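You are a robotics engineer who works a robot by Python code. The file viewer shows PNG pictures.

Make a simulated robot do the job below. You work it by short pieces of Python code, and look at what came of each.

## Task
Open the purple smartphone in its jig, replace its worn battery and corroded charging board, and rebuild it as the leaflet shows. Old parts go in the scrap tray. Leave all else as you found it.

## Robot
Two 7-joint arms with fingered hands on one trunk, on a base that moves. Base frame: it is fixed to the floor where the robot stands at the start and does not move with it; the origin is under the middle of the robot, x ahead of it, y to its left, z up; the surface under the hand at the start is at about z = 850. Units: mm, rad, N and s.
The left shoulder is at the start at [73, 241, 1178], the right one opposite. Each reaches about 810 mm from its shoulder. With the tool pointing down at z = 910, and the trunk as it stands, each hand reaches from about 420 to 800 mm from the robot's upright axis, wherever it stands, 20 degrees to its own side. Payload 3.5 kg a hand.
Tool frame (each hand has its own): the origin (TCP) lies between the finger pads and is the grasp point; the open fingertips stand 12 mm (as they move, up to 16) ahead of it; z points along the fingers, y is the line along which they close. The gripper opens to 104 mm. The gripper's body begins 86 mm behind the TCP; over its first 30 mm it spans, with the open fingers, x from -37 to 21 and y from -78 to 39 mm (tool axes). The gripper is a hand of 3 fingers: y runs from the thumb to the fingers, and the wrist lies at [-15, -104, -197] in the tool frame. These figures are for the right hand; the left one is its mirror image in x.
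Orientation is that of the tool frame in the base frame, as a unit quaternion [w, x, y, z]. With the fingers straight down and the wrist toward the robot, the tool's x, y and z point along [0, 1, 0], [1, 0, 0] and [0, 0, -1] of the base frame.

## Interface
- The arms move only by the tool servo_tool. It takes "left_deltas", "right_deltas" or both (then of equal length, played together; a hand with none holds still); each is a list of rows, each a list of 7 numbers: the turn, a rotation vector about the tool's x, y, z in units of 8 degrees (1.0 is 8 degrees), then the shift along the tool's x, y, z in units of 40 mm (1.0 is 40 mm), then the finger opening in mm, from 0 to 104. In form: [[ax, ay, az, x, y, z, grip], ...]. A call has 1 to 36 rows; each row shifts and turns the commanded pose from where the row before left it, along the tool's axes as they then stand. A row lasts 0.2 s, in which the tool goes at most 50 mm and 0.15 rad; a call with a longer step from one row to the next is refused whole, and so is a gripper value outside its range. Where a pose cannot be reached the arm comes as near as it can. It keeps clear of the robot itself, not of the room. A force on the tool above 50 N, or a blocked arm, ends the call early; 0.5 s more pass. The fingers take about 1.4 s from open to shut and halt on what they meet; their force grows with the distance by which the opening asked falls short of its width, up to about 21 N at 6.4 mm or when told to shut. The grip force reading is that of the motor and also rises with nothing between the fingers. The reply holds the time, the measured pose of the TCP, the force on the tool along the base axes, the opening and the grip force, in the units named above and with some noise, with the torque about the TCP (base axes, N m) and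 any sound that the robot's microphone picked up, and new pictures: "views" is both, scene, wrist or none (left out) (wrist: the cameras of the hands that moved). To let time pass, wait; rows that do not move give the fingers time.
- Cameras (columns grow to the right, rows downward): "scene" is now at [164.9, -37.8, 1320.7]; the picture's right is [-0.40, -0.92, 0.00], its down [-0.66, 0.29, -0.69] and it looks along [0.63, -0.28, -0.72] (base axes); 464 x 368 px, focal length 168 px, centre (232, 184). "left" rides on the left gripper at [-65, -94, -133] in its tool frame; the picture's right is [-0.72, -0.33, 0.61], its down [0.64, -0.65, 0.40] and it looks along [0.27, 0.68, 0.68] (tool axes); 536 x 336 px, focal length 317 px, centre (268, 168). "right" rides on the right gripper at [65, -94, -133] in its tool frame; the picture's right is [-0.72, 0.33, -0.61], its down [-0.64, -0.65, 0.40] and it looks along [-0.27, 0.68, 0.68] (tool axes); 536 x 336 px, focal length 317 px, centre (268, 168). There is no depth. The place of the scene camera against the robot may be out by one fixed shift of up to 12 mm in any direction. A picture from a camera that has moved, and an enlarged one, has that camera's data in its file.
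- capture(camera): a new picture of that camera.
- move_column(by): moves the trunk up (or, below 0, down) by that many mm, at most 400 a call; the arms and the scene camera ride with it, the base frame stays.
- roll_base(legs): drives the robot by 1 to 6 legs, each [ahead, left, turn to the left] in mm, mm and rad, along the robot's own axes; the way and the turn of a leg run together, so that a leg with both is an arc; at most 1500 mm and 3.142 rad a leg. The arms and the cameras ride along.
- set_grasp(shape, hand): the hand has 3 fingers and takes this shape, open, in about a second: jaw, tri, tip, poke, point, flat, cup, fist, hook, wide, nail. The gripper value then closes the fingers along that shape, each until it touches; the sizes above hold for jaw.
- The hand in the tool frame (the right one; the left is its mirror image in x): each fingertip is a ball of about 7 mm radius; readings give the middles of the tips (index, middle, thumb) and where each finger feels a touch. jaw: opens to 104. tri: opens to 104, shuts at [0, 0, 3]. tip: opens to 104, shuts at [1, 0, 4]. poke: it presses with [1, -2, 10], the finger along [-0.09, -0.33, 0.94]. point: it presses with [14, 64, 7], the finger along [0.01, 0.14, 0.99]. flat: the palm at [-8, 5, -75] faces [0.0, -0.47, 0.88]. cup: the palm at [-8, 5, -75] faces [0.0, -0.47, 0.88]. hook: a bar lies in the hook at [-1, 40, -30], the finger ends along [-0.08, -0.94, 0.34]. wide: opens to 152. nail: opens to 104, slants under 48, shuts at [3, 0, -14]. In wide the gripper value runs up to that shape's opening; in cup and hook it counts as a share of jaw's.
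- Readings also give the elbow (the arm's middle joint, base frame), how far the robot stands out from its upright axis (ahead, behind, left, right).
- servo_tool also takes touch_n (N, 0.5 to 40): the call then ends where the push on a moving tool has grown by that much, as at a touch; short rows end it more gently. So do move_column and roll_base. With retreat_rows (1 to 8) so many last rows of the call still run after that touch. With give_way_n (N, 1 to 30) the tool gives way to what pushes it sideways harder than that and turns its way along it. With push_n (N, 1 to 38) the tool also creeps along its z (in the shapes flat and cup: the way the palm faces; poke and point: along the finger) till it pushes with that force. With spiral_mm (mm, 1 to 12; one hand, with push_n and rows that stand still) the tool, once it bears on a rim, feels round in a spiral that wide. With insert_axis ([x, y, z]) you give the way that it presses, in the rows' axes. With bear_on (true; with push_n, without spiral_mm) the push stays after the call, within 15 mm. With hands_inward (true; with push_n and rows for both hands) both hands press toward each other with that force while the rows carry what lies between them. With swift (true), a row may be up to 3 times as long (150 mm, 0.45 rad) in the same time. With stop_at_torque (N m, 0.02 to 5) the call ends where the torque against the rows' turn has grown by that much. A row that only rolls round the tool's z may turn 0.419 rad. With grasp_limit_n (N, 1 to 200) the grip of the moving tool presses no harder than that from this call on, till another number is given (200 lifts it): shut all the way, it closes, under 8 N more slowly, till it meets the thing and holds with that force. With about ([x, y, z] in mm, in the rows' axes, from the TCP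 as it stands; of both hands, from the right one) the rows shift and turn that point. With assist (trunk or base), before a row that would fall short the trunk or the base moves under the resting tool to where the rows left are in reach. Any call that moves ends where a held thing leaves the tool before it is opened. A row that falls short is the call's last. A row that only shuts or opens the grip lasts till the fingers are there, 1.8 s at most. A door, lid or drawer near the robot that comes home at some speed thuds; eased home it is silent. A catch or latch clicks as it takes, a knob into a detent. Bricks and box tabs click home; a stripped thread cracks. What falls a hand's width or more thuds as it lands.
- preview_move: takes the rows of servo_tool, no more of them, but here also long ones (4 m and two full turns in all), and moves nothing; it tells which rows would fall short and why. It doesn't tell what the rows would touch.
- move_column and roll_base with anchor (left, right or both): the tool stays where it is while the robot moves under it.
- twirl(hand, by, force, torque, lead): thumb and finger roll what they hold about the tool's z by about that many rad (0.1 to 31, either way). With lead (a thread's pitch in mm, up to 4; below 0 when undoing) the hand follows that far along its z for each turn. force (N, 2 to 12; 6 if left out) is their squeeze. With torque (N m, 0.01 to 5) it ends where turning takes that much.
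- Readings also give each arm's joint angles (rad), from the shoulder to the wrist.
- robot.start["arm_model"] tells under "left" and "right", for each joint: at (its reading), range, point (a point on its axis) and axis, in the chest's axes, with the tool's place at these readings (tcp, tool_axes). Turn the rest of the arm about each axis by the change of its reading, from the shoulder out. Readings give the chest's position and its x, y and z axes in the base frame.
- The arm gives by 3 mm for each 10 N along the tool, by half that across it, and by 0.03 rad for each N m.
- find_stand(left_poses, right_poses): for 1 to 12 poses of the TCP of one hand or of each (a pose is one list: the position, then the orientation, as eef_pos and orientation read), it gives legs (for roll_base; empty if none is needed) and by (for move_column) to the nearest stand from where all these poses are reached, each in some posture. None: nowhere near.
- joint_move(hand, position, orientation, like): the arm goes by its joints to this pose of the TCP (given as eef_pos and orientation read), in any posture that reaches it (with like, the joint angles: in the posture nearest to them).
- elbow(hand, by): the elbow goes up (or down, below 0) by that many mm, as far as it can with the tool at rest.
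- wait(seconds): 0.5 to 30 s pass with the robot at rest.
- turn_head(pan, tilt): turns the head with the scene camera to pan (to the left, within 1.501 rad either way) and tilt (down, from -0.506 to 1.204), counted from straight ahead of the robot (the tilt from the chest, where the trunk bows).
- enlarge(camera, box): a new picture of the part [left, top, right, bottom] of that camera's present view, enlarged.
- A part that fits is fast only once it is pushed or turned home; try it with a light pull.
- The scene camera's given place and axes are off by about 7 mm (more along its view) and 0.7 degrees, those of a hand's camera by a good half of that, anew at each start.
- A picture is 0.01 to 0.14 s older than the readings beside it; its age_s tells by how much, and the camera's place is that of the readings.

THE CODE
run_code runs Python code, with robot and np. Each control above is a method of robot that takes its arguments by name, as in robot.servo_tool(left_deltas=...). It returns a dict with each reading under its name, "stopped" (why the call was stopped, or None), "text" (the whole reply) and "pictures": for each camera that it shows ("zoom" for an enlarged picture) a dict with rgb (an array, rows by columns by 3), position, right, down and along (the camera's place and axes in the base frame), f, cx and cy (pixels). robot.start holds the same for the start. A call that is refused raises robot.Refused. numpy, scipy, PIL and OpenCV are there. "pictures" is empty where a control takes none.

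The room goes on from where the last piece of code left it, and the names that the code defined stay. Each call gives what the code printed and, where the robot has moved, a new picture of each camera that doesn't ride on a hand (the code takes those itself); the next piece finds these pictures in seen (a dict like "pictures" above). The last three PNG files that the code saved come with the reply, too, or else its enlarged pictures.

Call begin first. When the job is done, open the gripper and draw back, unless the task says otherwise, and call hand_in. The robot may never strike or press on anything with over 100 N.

Request:
begin()

```text
The code runs in /workdir/runs/start0.
time_s: 0.0
left_eef_pos: [566.8, 11.4, 1176.3]
left_orientation: [0.001, 0.707, 0.707, 0.0]
left_ft_force: [-0.9, -0.5, -0.4]
left_moment: [0.02, 0.01, 0.0]
left_finger_gap: 103.8
left_finger_force: 0.1
left_shape: jaw
left_fingertips: [[-5.5, 57.8, 3.4], [9.7, 59.1, 4.5], [-0.1, -59.1, 2.6]]
left_joint angles: [1.677, -0.017, -0.771, 1.372, 0.627, -2.011, 0.862]
left_elbow: [375.5, 213.1, 1189.6]
right_eef_pos: [405.7, -348.7, 1070.9]
right_orientation: [-0.001, 0.707, 0.707, 0.0]
right_ft_force: [-0.9, 0.6, 0.4]
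right_moment: [-0.01, 0.01, -0.03]
right_finger_gap: 103.4
right_finger_force: 0.0
right_shape: jaw
right_fingertips: [[6.8, 57.9, 2.5], [-10.0, 59.7, 4.1], [-0.8, -58.2, 2.0]]
right_joint angles: [0.625, 1.185, 0.094, 2.363, 1.239, -1.778, 0.705]
right_elbow: [145.6, -521.8, 1092.8]
trunk travel left (down, up): [-275.0, 479.0]
robot x, y, heading: [1.3, -0.1, -0.002]
stands out: [643.0, 240.0, 304.0, 597.0]
chest position: [52.4, -0.6, 1181.7]
chest axes: [[0.989, 0.0, -0.1482], [0.0, 1.0, 0.0], [0.1482, 0.0, 0.989]]
head pan, tilt: [-0.414, 0.812]
at 0 s; pictures: scene
```

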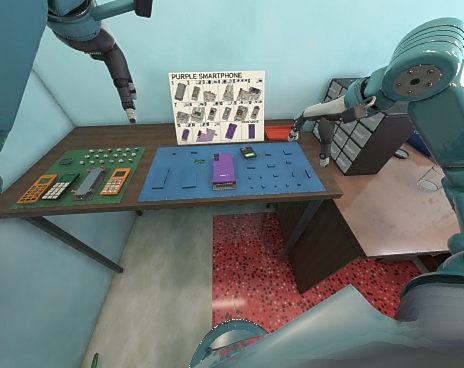

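```python
print(robot.start.keys())
from PIL import Image
def save(p,name,scale=1):
    im=Image.fromarray(np.asarray(p['rgb']).astype(np.uint8))
    if scale!=1: im=im.resize((int(im.width*scale),int(im.height*scale)),Image.LANCZOS)
    im.save(name)
r=robot.enlarge(camera='scene',box=[165,65,270,148]); print(r['text']); save(r['pictures']['zoom'],'a.png')
print({k:v for k,v in r['pictures']['zoom'].items() if k!='rgb'}, r['pictures']['zoom']['rgb'].shape)
r=robot.enlarge(camera='scene',box=[130,120,340,210]); save(r['pictures']['zoom'],'b.png')
r=robot.enlarge(camera='scene',box=[0,130,150,220]); save(r['pictures']['zoom'],'c.png')
print(robot.start['arm_model'])
```

```text
dict_keys(['stopped', 'text', 'time_s', 'left_eef_pos', 'left_orientation', 'left_ft_force', 'left_moment', 'left_finger_gap', 'left_finger_force', 'left_shape', 'left_fingertips', 'left_joint angles', 'left_elbow', 'right_eef_pos', 'right_orientation', 'right_ft_force', 'right_moment', 'right_finger_gap', 'right_finger_force', 'right_shape', 'right_fingertips', 'right_joint angles', 'right_elbow', 'trunk travel left (down, up)', 'robot x, y, heading', 'stands out', 'chest position', 'chest axes', 'head pan, tilt', 'pictures', 'arm_model'])
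4.42 times; it has an f, cx and cy of its own
{'position': array([ 164.9,  -37.8, 1320.7]), 'right': array([-0.4016, -0.9158,  0.    ]), 'down': array([-0.6639,  0.2911, -0.6888]), 'along': array([ 0.6308, -0.2766, -0.725 ]), 'f': 741.4, 'cx': 296.1, 'cy': 526.5, 'age_s': 0.02} (368, 464, 3)
{'left': {'at': [1.67709, -0.01745, -0.77161, 1.37235, 0.62622, -2.0101, 0.86167], 'range': [[-1.15192, 2.96706], [-0.40143, 2.56563], [-2.56563, 2.56563], [0.03491, 2.51327], [-2.86234, 2.86234], [-2.00713, 2.00713], [-3.00197, 3.00197]], 'point': [[20.0, 173.5, 0.0], [20.0, 240.5, 0.0], [110.0, 238.9, 9.6], [317.3, 215.2, 52.4], [355.6, 157.5, 115.4], [376.3, 27.4, 251.4], [415.6, 27.4, 212.9]], 'axis': [[0.0, -1.0, 0.0], [-0.1061, 0.0, 0.9944], [-0.9942, 0.0175, -0.106], [0.0615, -0.7167, -0.6947], [-0.1095, 0.6869, -0.7184], [-0.5316, -0.6512, -0.5416], [-0.7136, -0.0001, 0.7006]], 'slides': [False, False, False, False, False, False, False], 'tcp': [508.9, 12.3, 71.8], 'tool_axes': [[-0.0002, 1.0, 0.0], [0.9889, 0.0002, 0.1483], [0.1483, 0.0, -0.9889]]}, 'right': {'at': [0.6243, 1.18543, 0.09407, 2.36283, 1.23849, -1.77779, 0.70494], 'range': [[-1.15192, 2.96706], [-0.40143, 2.56563], [-2.56563, 2.56563], [0.03491, 2.51327], [-2.86234, 2.86234], [-2.00713, 2.00713], [-3.00197, 3.00197]], 'point': [[20.0, -173.5, 0.0], [20.0, -240.5, 0.0], [39.9, -324.4, -27.6], [108.0, -521.0, -73.2], [161.4, -483.9, -5.9], [232.4, -363.7, 122.0], [271.6, -363.7, 83.5]], 'axis': [[0.0, -1.0, 0.0], [-0.8113, 0.0, -0.5846], [0.2197, -0.9267, -0.305], [-0.6155, -0.3742, 0.6936], [0.3753, 0.6348, 0.6755], [0.4544, -0.7611, 0.4629], [0.7135, -0.0001, -0.7006]], 'slides': [False, False, False, False, False, False, False], 'tcp': [364.9, -348.7, -57.6], 'tool_axes': [[-0.0005, 1.0, -0.0006], [0.989, 0.0006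, 0.1482], [0.1482, -0.0006, -0.989]]}}
at 0 s; pictures: a.png, b.png, c.png
```

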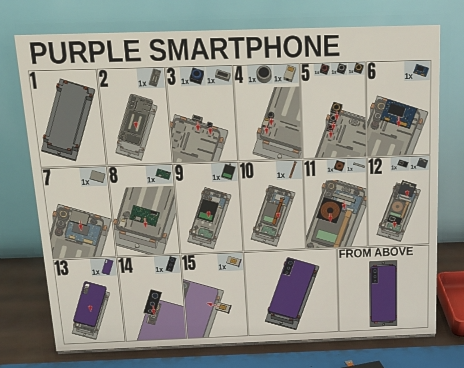

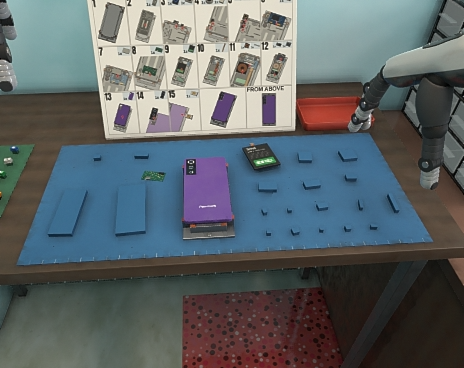

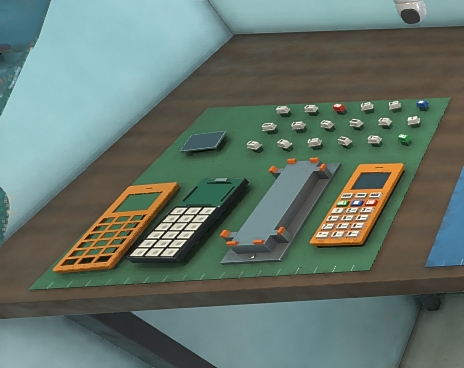

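```python
def zoom(cam,box,name,scale=2):
    r=robot.enlarge(camera=cam,box=[float(b) for b in box]); p=r['pictures']['zoom']; save(p,name,scale); return p
zoom('scene',[168,76,222,126],'a.png')
zoom('scene',[214,76,268,126],'b.png')
zoom('scene',[190,135,270,200],'c.png')
```

```text
at 0 s; pictures: a.png, b.png, c.png
```

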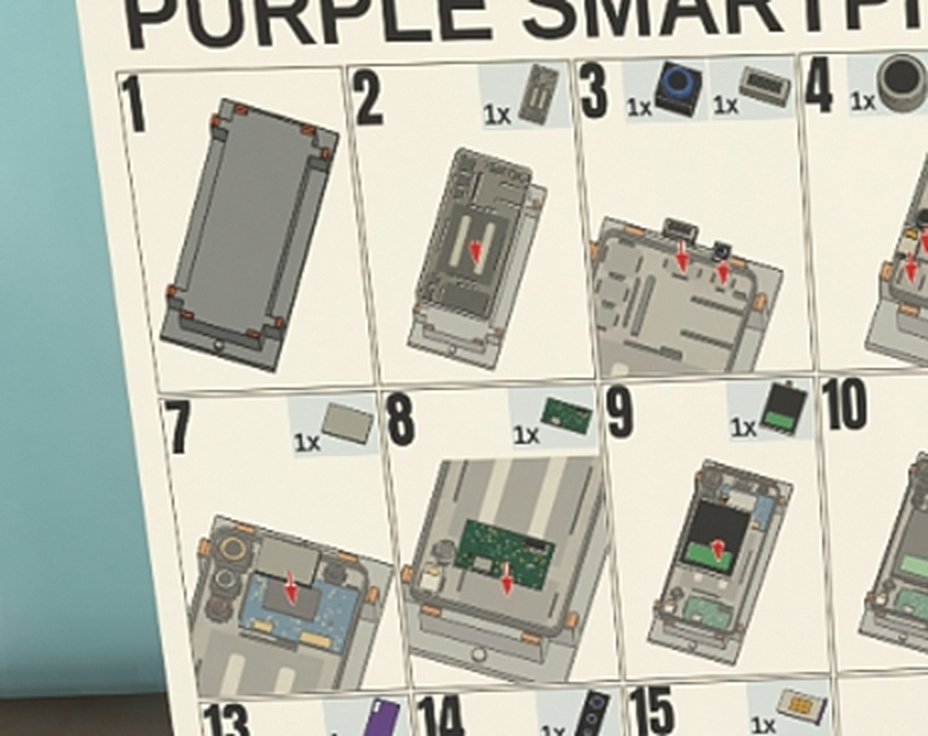

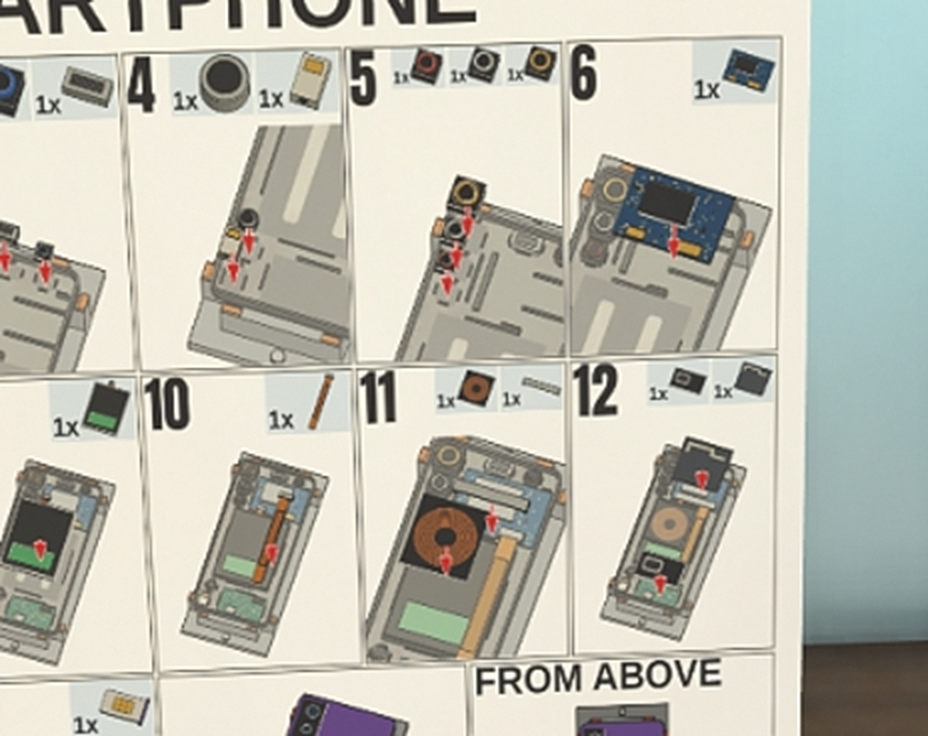

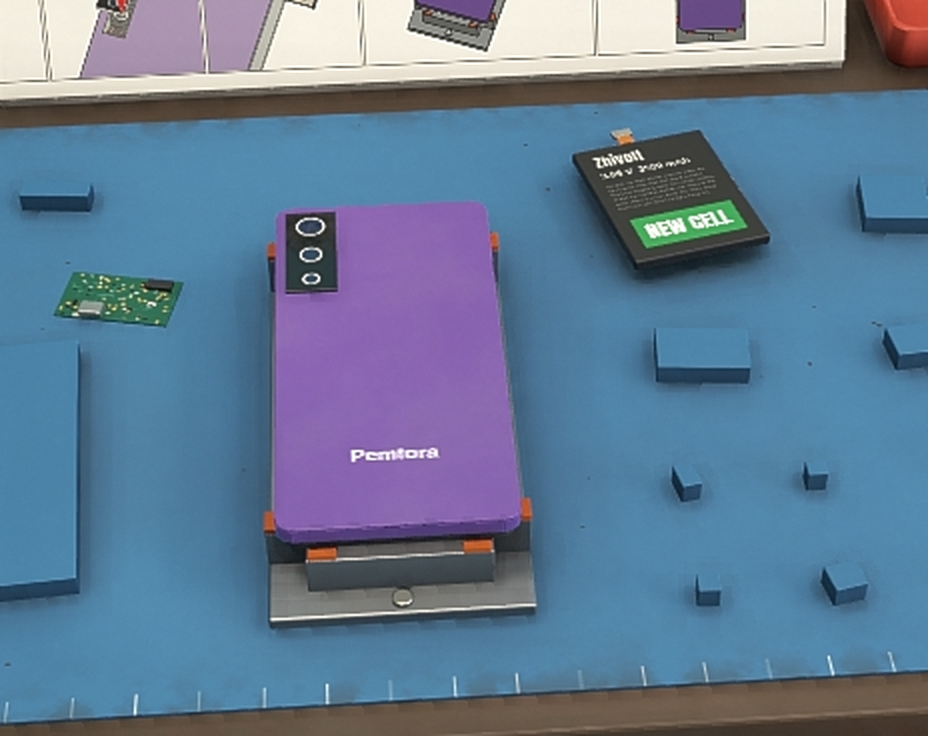

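```python
import time
def ray(p,u,v):
    d=np.array(p['along'])+np.array(p['right'])*(u-p['cx'])/p['f']+np.array(p['down'])*(v-p['cy'])/p['f']
    return np.array(p['position'],float),d/np.linalg.norm(d)
def hit(p,u,v,z):
    o,d=ray(p,u,v); return o+d*(z-o[2])/d[2]
def proj(p,X):
    d=np.array(X,float)-np.array(p['position']); w=d@np.array(p['along'])
    return np.array([p['cx']+p['f']*(d@np.array(p['right']))/w,p['cy']+p['f']*(d@np.array(p['down']))/w])
S=robot.start['pictures']['scene']
for n,(u,v) in dict(phoneTL=(214,154),phoneTR=(232,153),phoneBL=(213.5,181),phoneBR=(235,180.5),matBL=(138,201),matBR=(326,191),matTL=(158,147),matTR=(298,142),tray=(280,134),leafL=(177,146),leafR=(264,143),tableR=(343,196),tableL=(0,213)).items():
    print(n,hit(S,u,v,850).round(),hit(S,u,v,880).round())
zoom('scene',[172,115,226,150],'a.png')
zoom('scene',[214,115,268,150],'b.png')
zoom('scene',[250,110,340,200],'c.png')
```

```text
phoneTL [ 785. -218.  850.] [ 745. -207.  880.]
phoneTR [ 758. -298.  850.] [ 720. -281.  880.]
phoneBL [ 619. -157.  850.] [ 590. -150.  880.]
phoneBR [ 587. -236.  850.] [ 560. -223.  880.]
matBL [632. 120. 850.] [602. 110. 880.]
matBR [ 401. -523.  850.] [ 386. -492.  880.]
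matTL [949.  14. 850.] [899.  11. 880.]
matTR [ 709. -642.  850.] [ 675. -604.  880.]
tray [ 811. -604.  850.] [ 770. -568.  880.]
leafL [920. -73. 850.] [872. -71. 880.]
leafR [ 771. -479.  850.] [ 732. -451.  880.]
tableR [ 358. -562.  850.] [ 346. -528.  880.]
tableL [762. 542. 850.] [724. 505. 880.]
at 0 s; pictures: a.png, b.png, c.png
```

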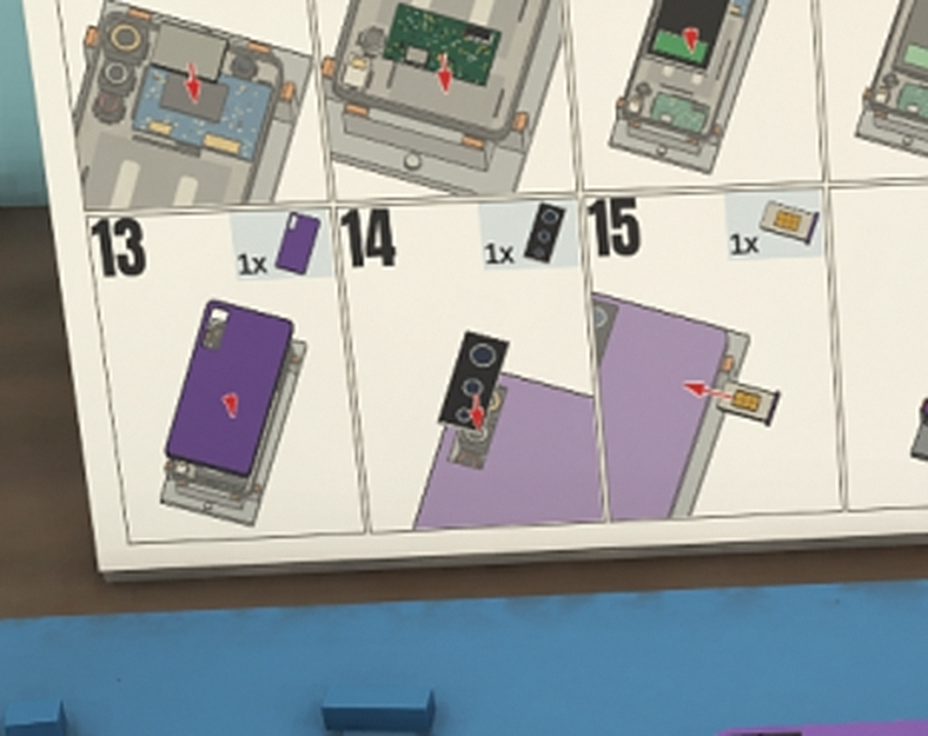

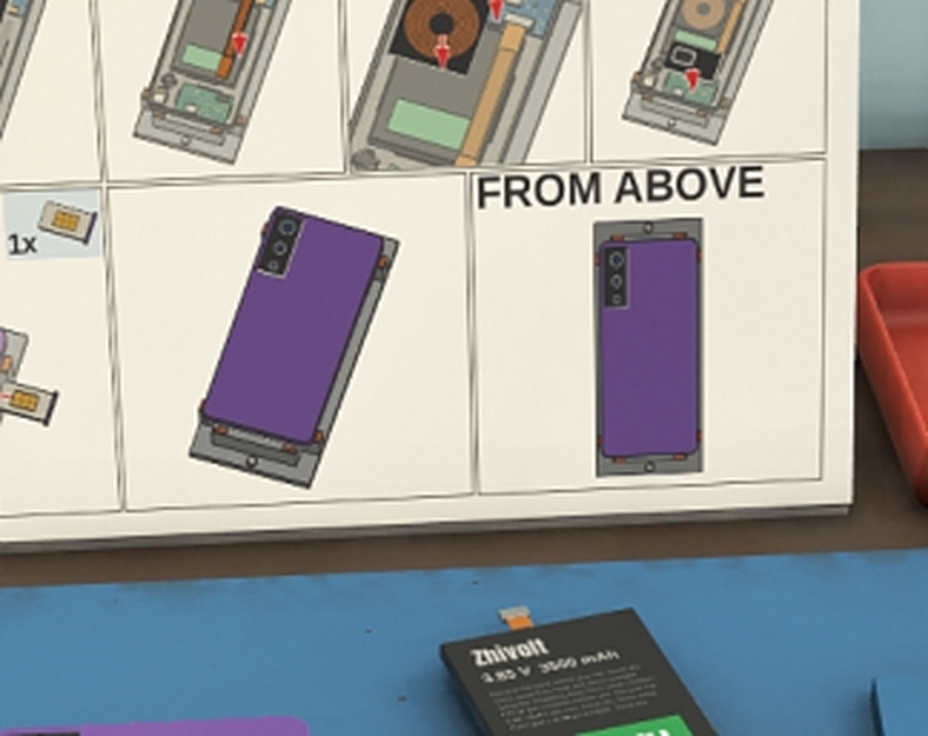

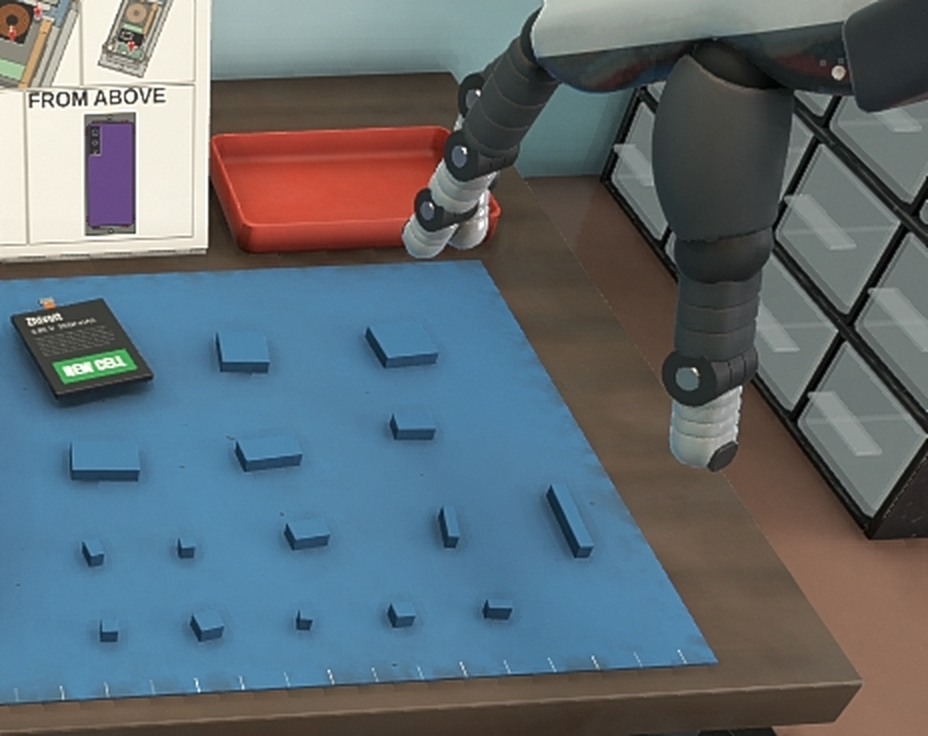

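```python
r=robot.turn_head(pan=-1.1,tilt=1.0); save(r['pictures']['scene'],'a.png',2)
r=robot.turn_head(pan=0.5,tilt=1.0); save(r['pictures']['scene'],'b.png',2)
r=robot.turn_head(pan=-0.345,tilt=0.8); print(r['text'])
r=robot.capture(camera='right'); save(r['pictures']['right'],'c.png',2); print(r['text'], {k:v for k,v in r['pictures']['right'].items() if k!='rgb'}); print(r.keys())
```

```text
time_s: 5.1
left_eef_pos: [566.8, 11.4, 1176.3]
left_orientation: [0.001, 0.707, 0.707, 0.0]
left_ft_force: [-0.3, 0.3, -0.1]
left_moment: [0.01, 0.0, 0.0]
left_finger_gap: 103.8
left_finger_force: 0.0
left_shape: jaw
left_fingertips: [[-5.5, 57.8, 3.4], [9.7, 59.1, 4.5], [-0.1, -59.1, 2.6]]
left_joint angles: [1.677, -0.017, -0.771, 1.372, 0.627, -2.011, 0.862]
left_elbow: [375.5, 213.1, 1189.6]
right_eef_pos: [405.7, -348.7, 1070.9]
right_orientation: [-0.001, 0.707, 0.707, 0.0]
right_ft_force: [0.4, -0.1, 0.8]
right_moment: [0.02, 0.01, -0.02]
right_finger_gap: 103.4
right_finger_force: 0.1
right_shape: jaw
right_fingertips: [[6.8, 57.9, 2.5], [-10.0, 59.7, 4.1], [-0.8, -58.2, 2.0]]
right_joint angles: [0.625, 1.185, 0.094, 2.363, 1.239, -1.778, 0.705]
right_elbow: [145.6, -521.8, 1092.8]
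trunk travel left (down, up): [-275.0, 479.0]
robot x, y, heading: [1.3, -0.1, -0.002]
stands out: [643.0, 240.0, 304.0, 597.0]
chest position: [52.4, -0.6, 1181.7]
chest axes: [[0.989, 0.0, -0.1482], [0.0, 1.0, 0.0], [0.1482, 0.0, 0.989]]
head pan, tilt: [-0.346, 0.799]
taken {'position': array([ 312. , -283.2, 1201.2]), 'right': array([ 0.3283, -0.7191,  0.6124]), 'down': array([-0.6522, -0.6416, -0.4037]), 'along': array([ 0.6831, -0.2669, -0.6797]), 'f': 316.9, 'cx': 268.0, 'cy': 168.0, 'age_s': 0.025}
dict_keys(['stopped', 'text', 'taken', 'pictures'])
at 5 s; pictures: scene, a.png, b.png, c.png
```

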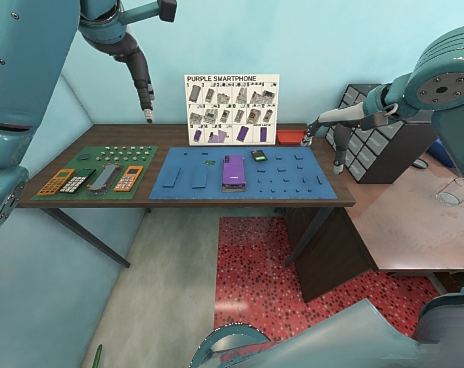

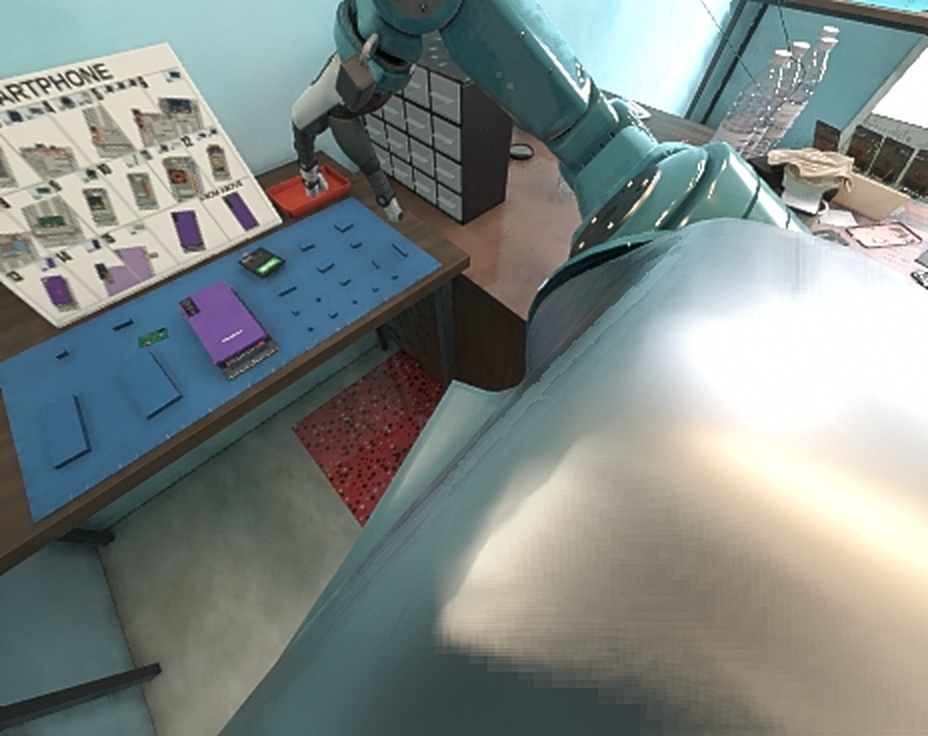

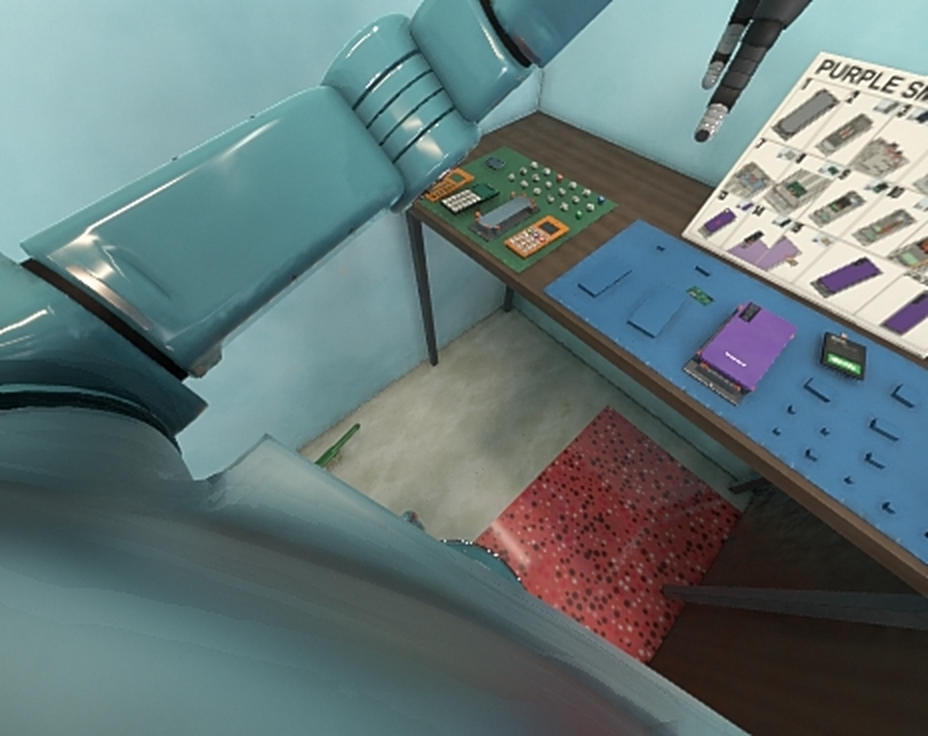

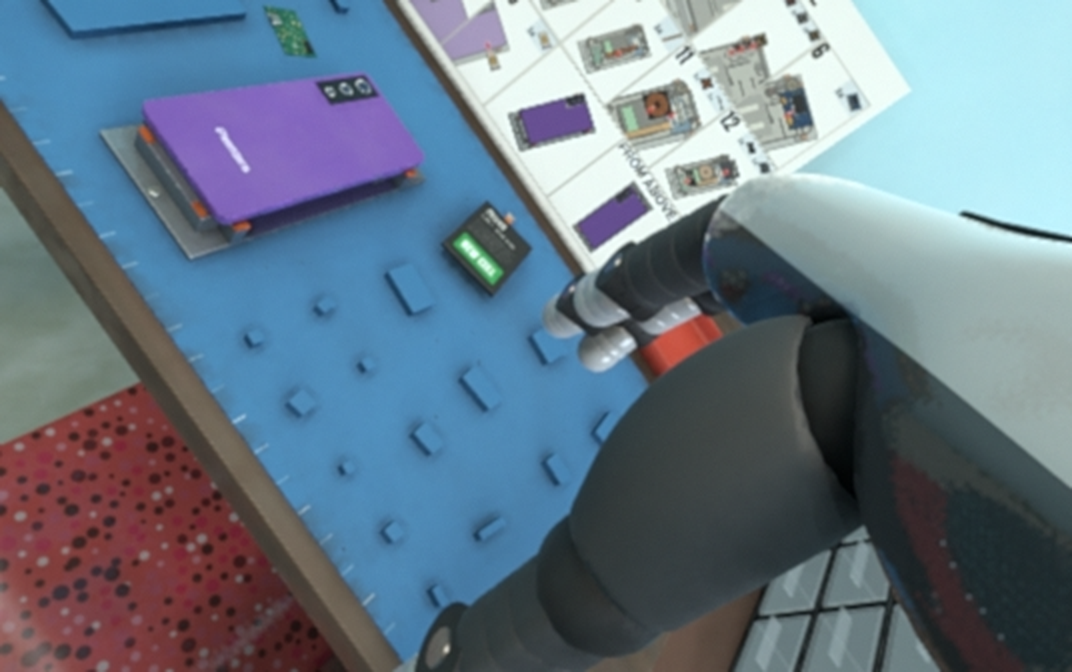

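```python
from scipy.spatial.transform import Rotation as Rot, Slerp
import cv2, pickle
np.set_printoptions(suppress=True,precision=2,linewidth=160)
def q2R(q): return Rot.from_quat([q[1],q[2],q[3],q[0]]).as_matrix()
def R2q(R):
    x,y,z,w=Rot.from_matrix(R).as_quat(); return [float(w),float(x),float(y),float(z)]
R0=np.array([[0,1,0],[1,0,0],[0,0,-1.]]).T
def Rz(a): return Rot.from_euler('z',a,degrees=True).as_matrix()
def Ry(a): return Rot.from_euler('y',a,degrees=True).as_matrix()
def Rx(a): return Rot.from_euler('x',a,degrees=True).as_matrix()
ST={'r':dict(robot.start)}
GRIP={'left':104.,'right':104.}
def upd(r):
    if 'right_eef_pos' in r: ST['r']=r
    return r
def pose(h):
    r=ST['r']; return np.array(r[h+'_eef_pos'],float),q2R(r[h+'_orientation'])
def rows_to(p0,Ra,p1,Rb,g,step=30.,astep=0.12,n=None,g0=None):
    rv=Rot.from_matrix(Ra.T@Rb).as_rotvec()
    if n is None: n=int(max(1,np.ceil(np.linalg.norm(p1-p0)/step),np.ceil(np.linalg.norm(rv)/astep)))
    rows=[];R=Ra.copy()
    for i in range(n):
        d=R.T@((p1-p0)/n)
        gg=g if g0 is None else g0+(g-g0)*(i+1)/n
        rows.append([float(v) for v in (*(rv/n/np.radians(8)),*(d/40),gg)])
        R=R@Rot.from_rotvec(rv/n).as_matrix()
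    return rows
def brief(h,r=None):
    r=r or ST['r']
    print(h,'pos',r[h+'_eef_pos'],'q',r[h+'_orientation'],'F',r[h+'_ft_force'],'gap',r[h+'_finger_gap'],'gf',r[h+'_finger_force'],'stop',r['stopped'])
def servo(h,rows,**k):
    r=robot.servo_tool(**{h+'_deltas':rows},**k); upd(r); GRIP[h]=rows[-1][6]; return r
p,R=pose('right')
tgt=np.array([520,-200,1090.])
rows=rows_to(p,R,tgt,Rz(0)@R0,104)
print(robot.preview_move(right_deltas=rows)['text'])
r=servo('right',rows); print(r['text'])
S=seen['scene']
for n,(u,v,z) in dict(cab=(357,184,720),cab2=(396,184,720),desk=(378,269,720),deskfoot=(306,301,0),leg=(286,265,0),leg2=(128,266,0)).items(): print(n,hit(S,u,v,z).round())
```

```text
every row is in reach
right fingertips at the last pose, as now bent (base frame): [[578.0, -194.0, 1086.0], [579.0, -211.0, 1085.0], [461.0, -200.0, 1087.0]]
time_s: 6.9
left_eef_pos: [566.7, 11.2, 1176.4]
left_orientation: [0.001, 0.707, 0.707, 0.0]
left_ft_force: [-0.1, -0.1, 0.2]
left_moment: [0.01, 0.0, -0.03]
left_finger_gap: 103.8
left_finger_force: 0.1
left_shape: jaw
left_fingertips: [[-5.5, 57.8, 3.4], [9.7, 59.1, 4.5], [-0.1, -59.1, 2.6]]
left_joint angles: [1.676, -0.017, -0.771, 1.374, 0.627, -2.009, 0.862]
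left_elbow: [375.5, 213.1, 1189.6]
right_eef_pos: [520.4, -199.9, 1088.3]
right_orientation: [-0.001, 0.707, 0.707, -0.001]
right_ft_force: [-0.5, -0.1, 0.1]
right_moment: [-0.02, -0.03, 0.0]
right_finger_gap: 103.8
right_finger_force: 0.1
right_shape: jaw
right_fingertips: [[6.8, 57.9, 2.5], [-10.0, 59.7, 4.1], [-0.8, -58.2, 2.0]]
right_joint angles: [1.501, 0.75, -0.909, 2.005, 1.021, -1.799, 0.981]
right_elbow: [307.9, -428.7, 1146.6]
right joints allow a turn about the tool's z of: [2.443, -2.618]
trunk travel left (down, up): [-275.0, 479.0]
robot x, y, heading: [1.3, -0.1, -0.002]
stands out: [643.0, 240.0, 304.0, 504.0]
chest position: [52.1, -0.8, 1182.0]
chest axes: [[0.989, 0.0, -0.1478], [0.0001, 1.0, 0.0002], [0.1478, -0.0002, 0.989]]
head pan, tilt: [-0.346, 0.799]
cab [ 507. -819.  720.]
cab2 [  441. -1002.   720.]
desk [ 179. -556.  720.]
deskfoot [ 208. -561.    0.]
leg [ 446. -561.    0.]
leg2 [838. 550.   0.]
at 7 s; pictures: scene
```

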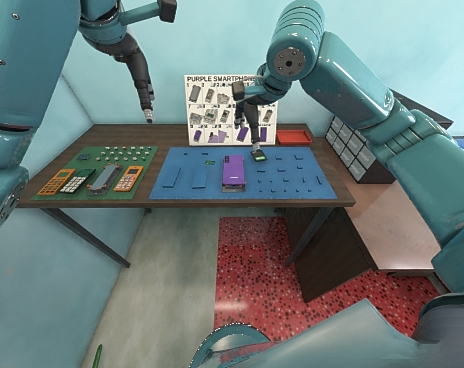

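```python
r=upd(robot.roll_base(legs=[[0,0,-0.345],[120,0,0]])); print(r['text'])
r=upd(robot.turn_head(pan=0.0,tilt=0.85))
r=robot.capture(camera='right'); save(r['pictures']['right'],'a.png',2)
r=robot.capture(camera='left'); save(r['pictures']['left'],'b.png',2)
```

```text
time_s: 9.5
left_eef_pos: [651.4, -221.8, 1176.3]
left_orientation: [0.0, 0.818, 0.576, 0.0]
left_ft_force: [-0.3, -0.1, -0.4]
left_moment: [0.02, 0.03, -0.03]
left_finger_gap: 103.8
left_finger_force: 0.1
left_shape: jaw
left_fingertips: [[-5.5, 57.8, 3.4], [9.7, 59.1, 4.5], [-0.1, -59.1, 2.6]]
left_joint angles: [1.676, -0.017, -0.771, 1.374, 0.627, -2.009, 0.862]
left_elbow: [539.3, 31.8, 1187.0]
right_eef_pos: [536.0, -405.0, 1087.5]
right_orientation: [-0.001, 0.818, 0.576, -0.001]
right_ft_force: [-0.2, -0.6, -0.7]
right_moment: [0.01, -0.01, 0.0]
right_finger_gap: 103.8
right_finger_force: 0.1
right_shape: jaw
right_fingertips: [[6.8, 57.9, 2.5], [-10.0, 59.7, 4.1], [-0.8, -58.2, 2.0]]
right_joint angles: [1.497, 0.752, -0.908, 2.009, 1.021, -1.798, 0.983]
right_elbow: [253.9, -550.3, 1141.5]
trunk travel left (down, up): [-275.0, 479.0]
robot x, y, heading: [116.9, -39.6, -0.344]
stands out: [644.0, 240.0, 304.0, 504.0]
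chest position: [163.9, -58.7, 1180.9]
chest axes: [[0.9305, -0.3347, -0.1488], [0.3384, 0.941, 0.0], [0.14, -0.0504, 0.9889]]
head pan, tilt: [-0.346, 0.799]
at 11 s; pictures: scene, a.png, b.png
```

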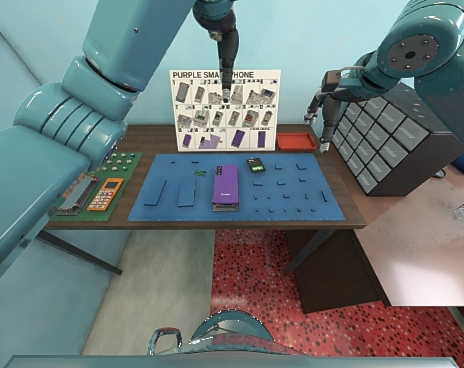

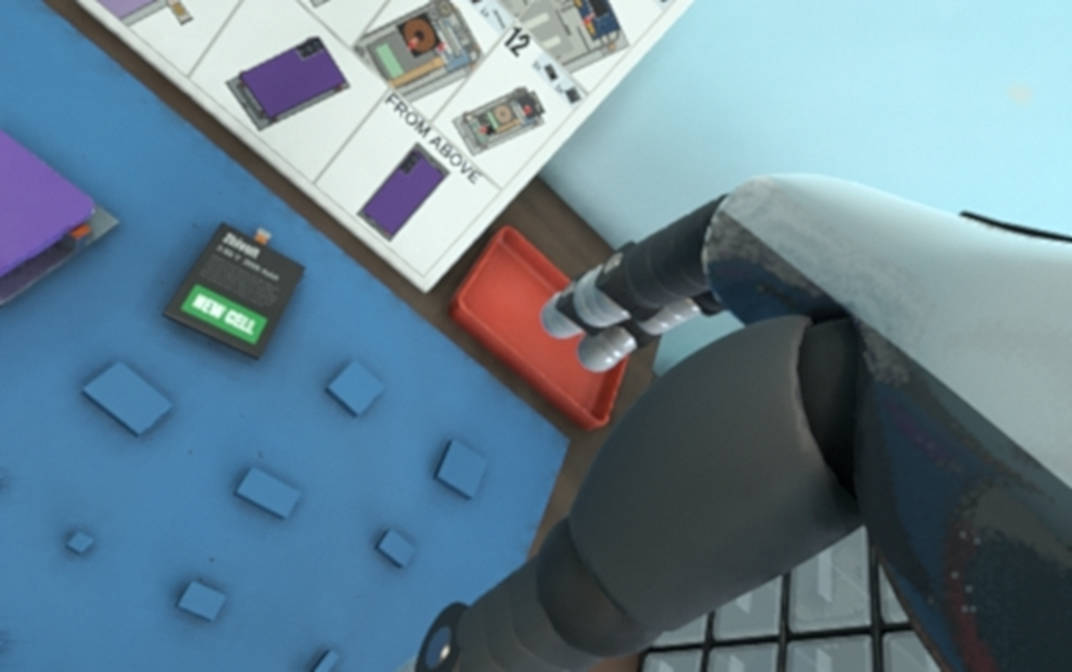

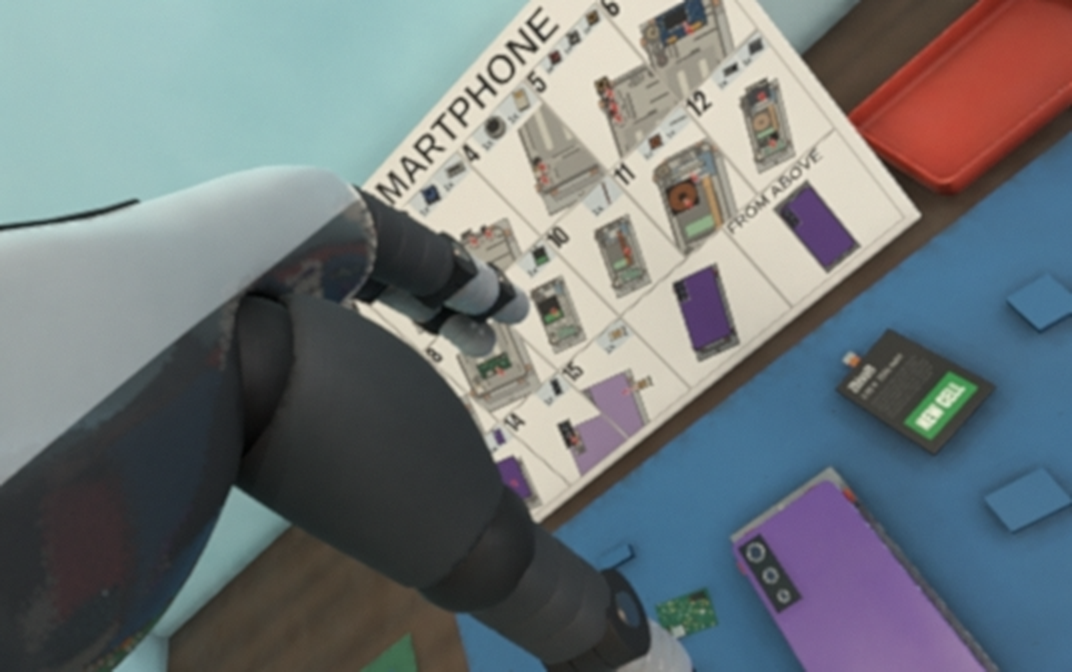

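```python
def zr(cam,box,name,rot=0,scale=2):
    p=robot.enlarge(camera=cam,box=[float(b) for b in box])['pictures']['zoom']
    im=Image.fromarray(p['rgb']).resize((int(p['rgb'].shape[1]*scale),int(p['rgb'].shape[0]*scale)),Image.LANCZOS).rotate(rot,Image.BICUBIC,expand=True)
    im.save(name); return p
p=zr('left',[300,45,400,135],'a.png',-35,2.5); print(p['rgb'].shape,p['f'])
p=zr('left',[255,90,345,180],'b.png',-35,2.5)
p=zr('left',[345,10,425,95],'c.png',-35,2.5)
```

```text
(336, 536, 3) 1183.1
at 11 s; pictures: a.png, b.png, c.png
```

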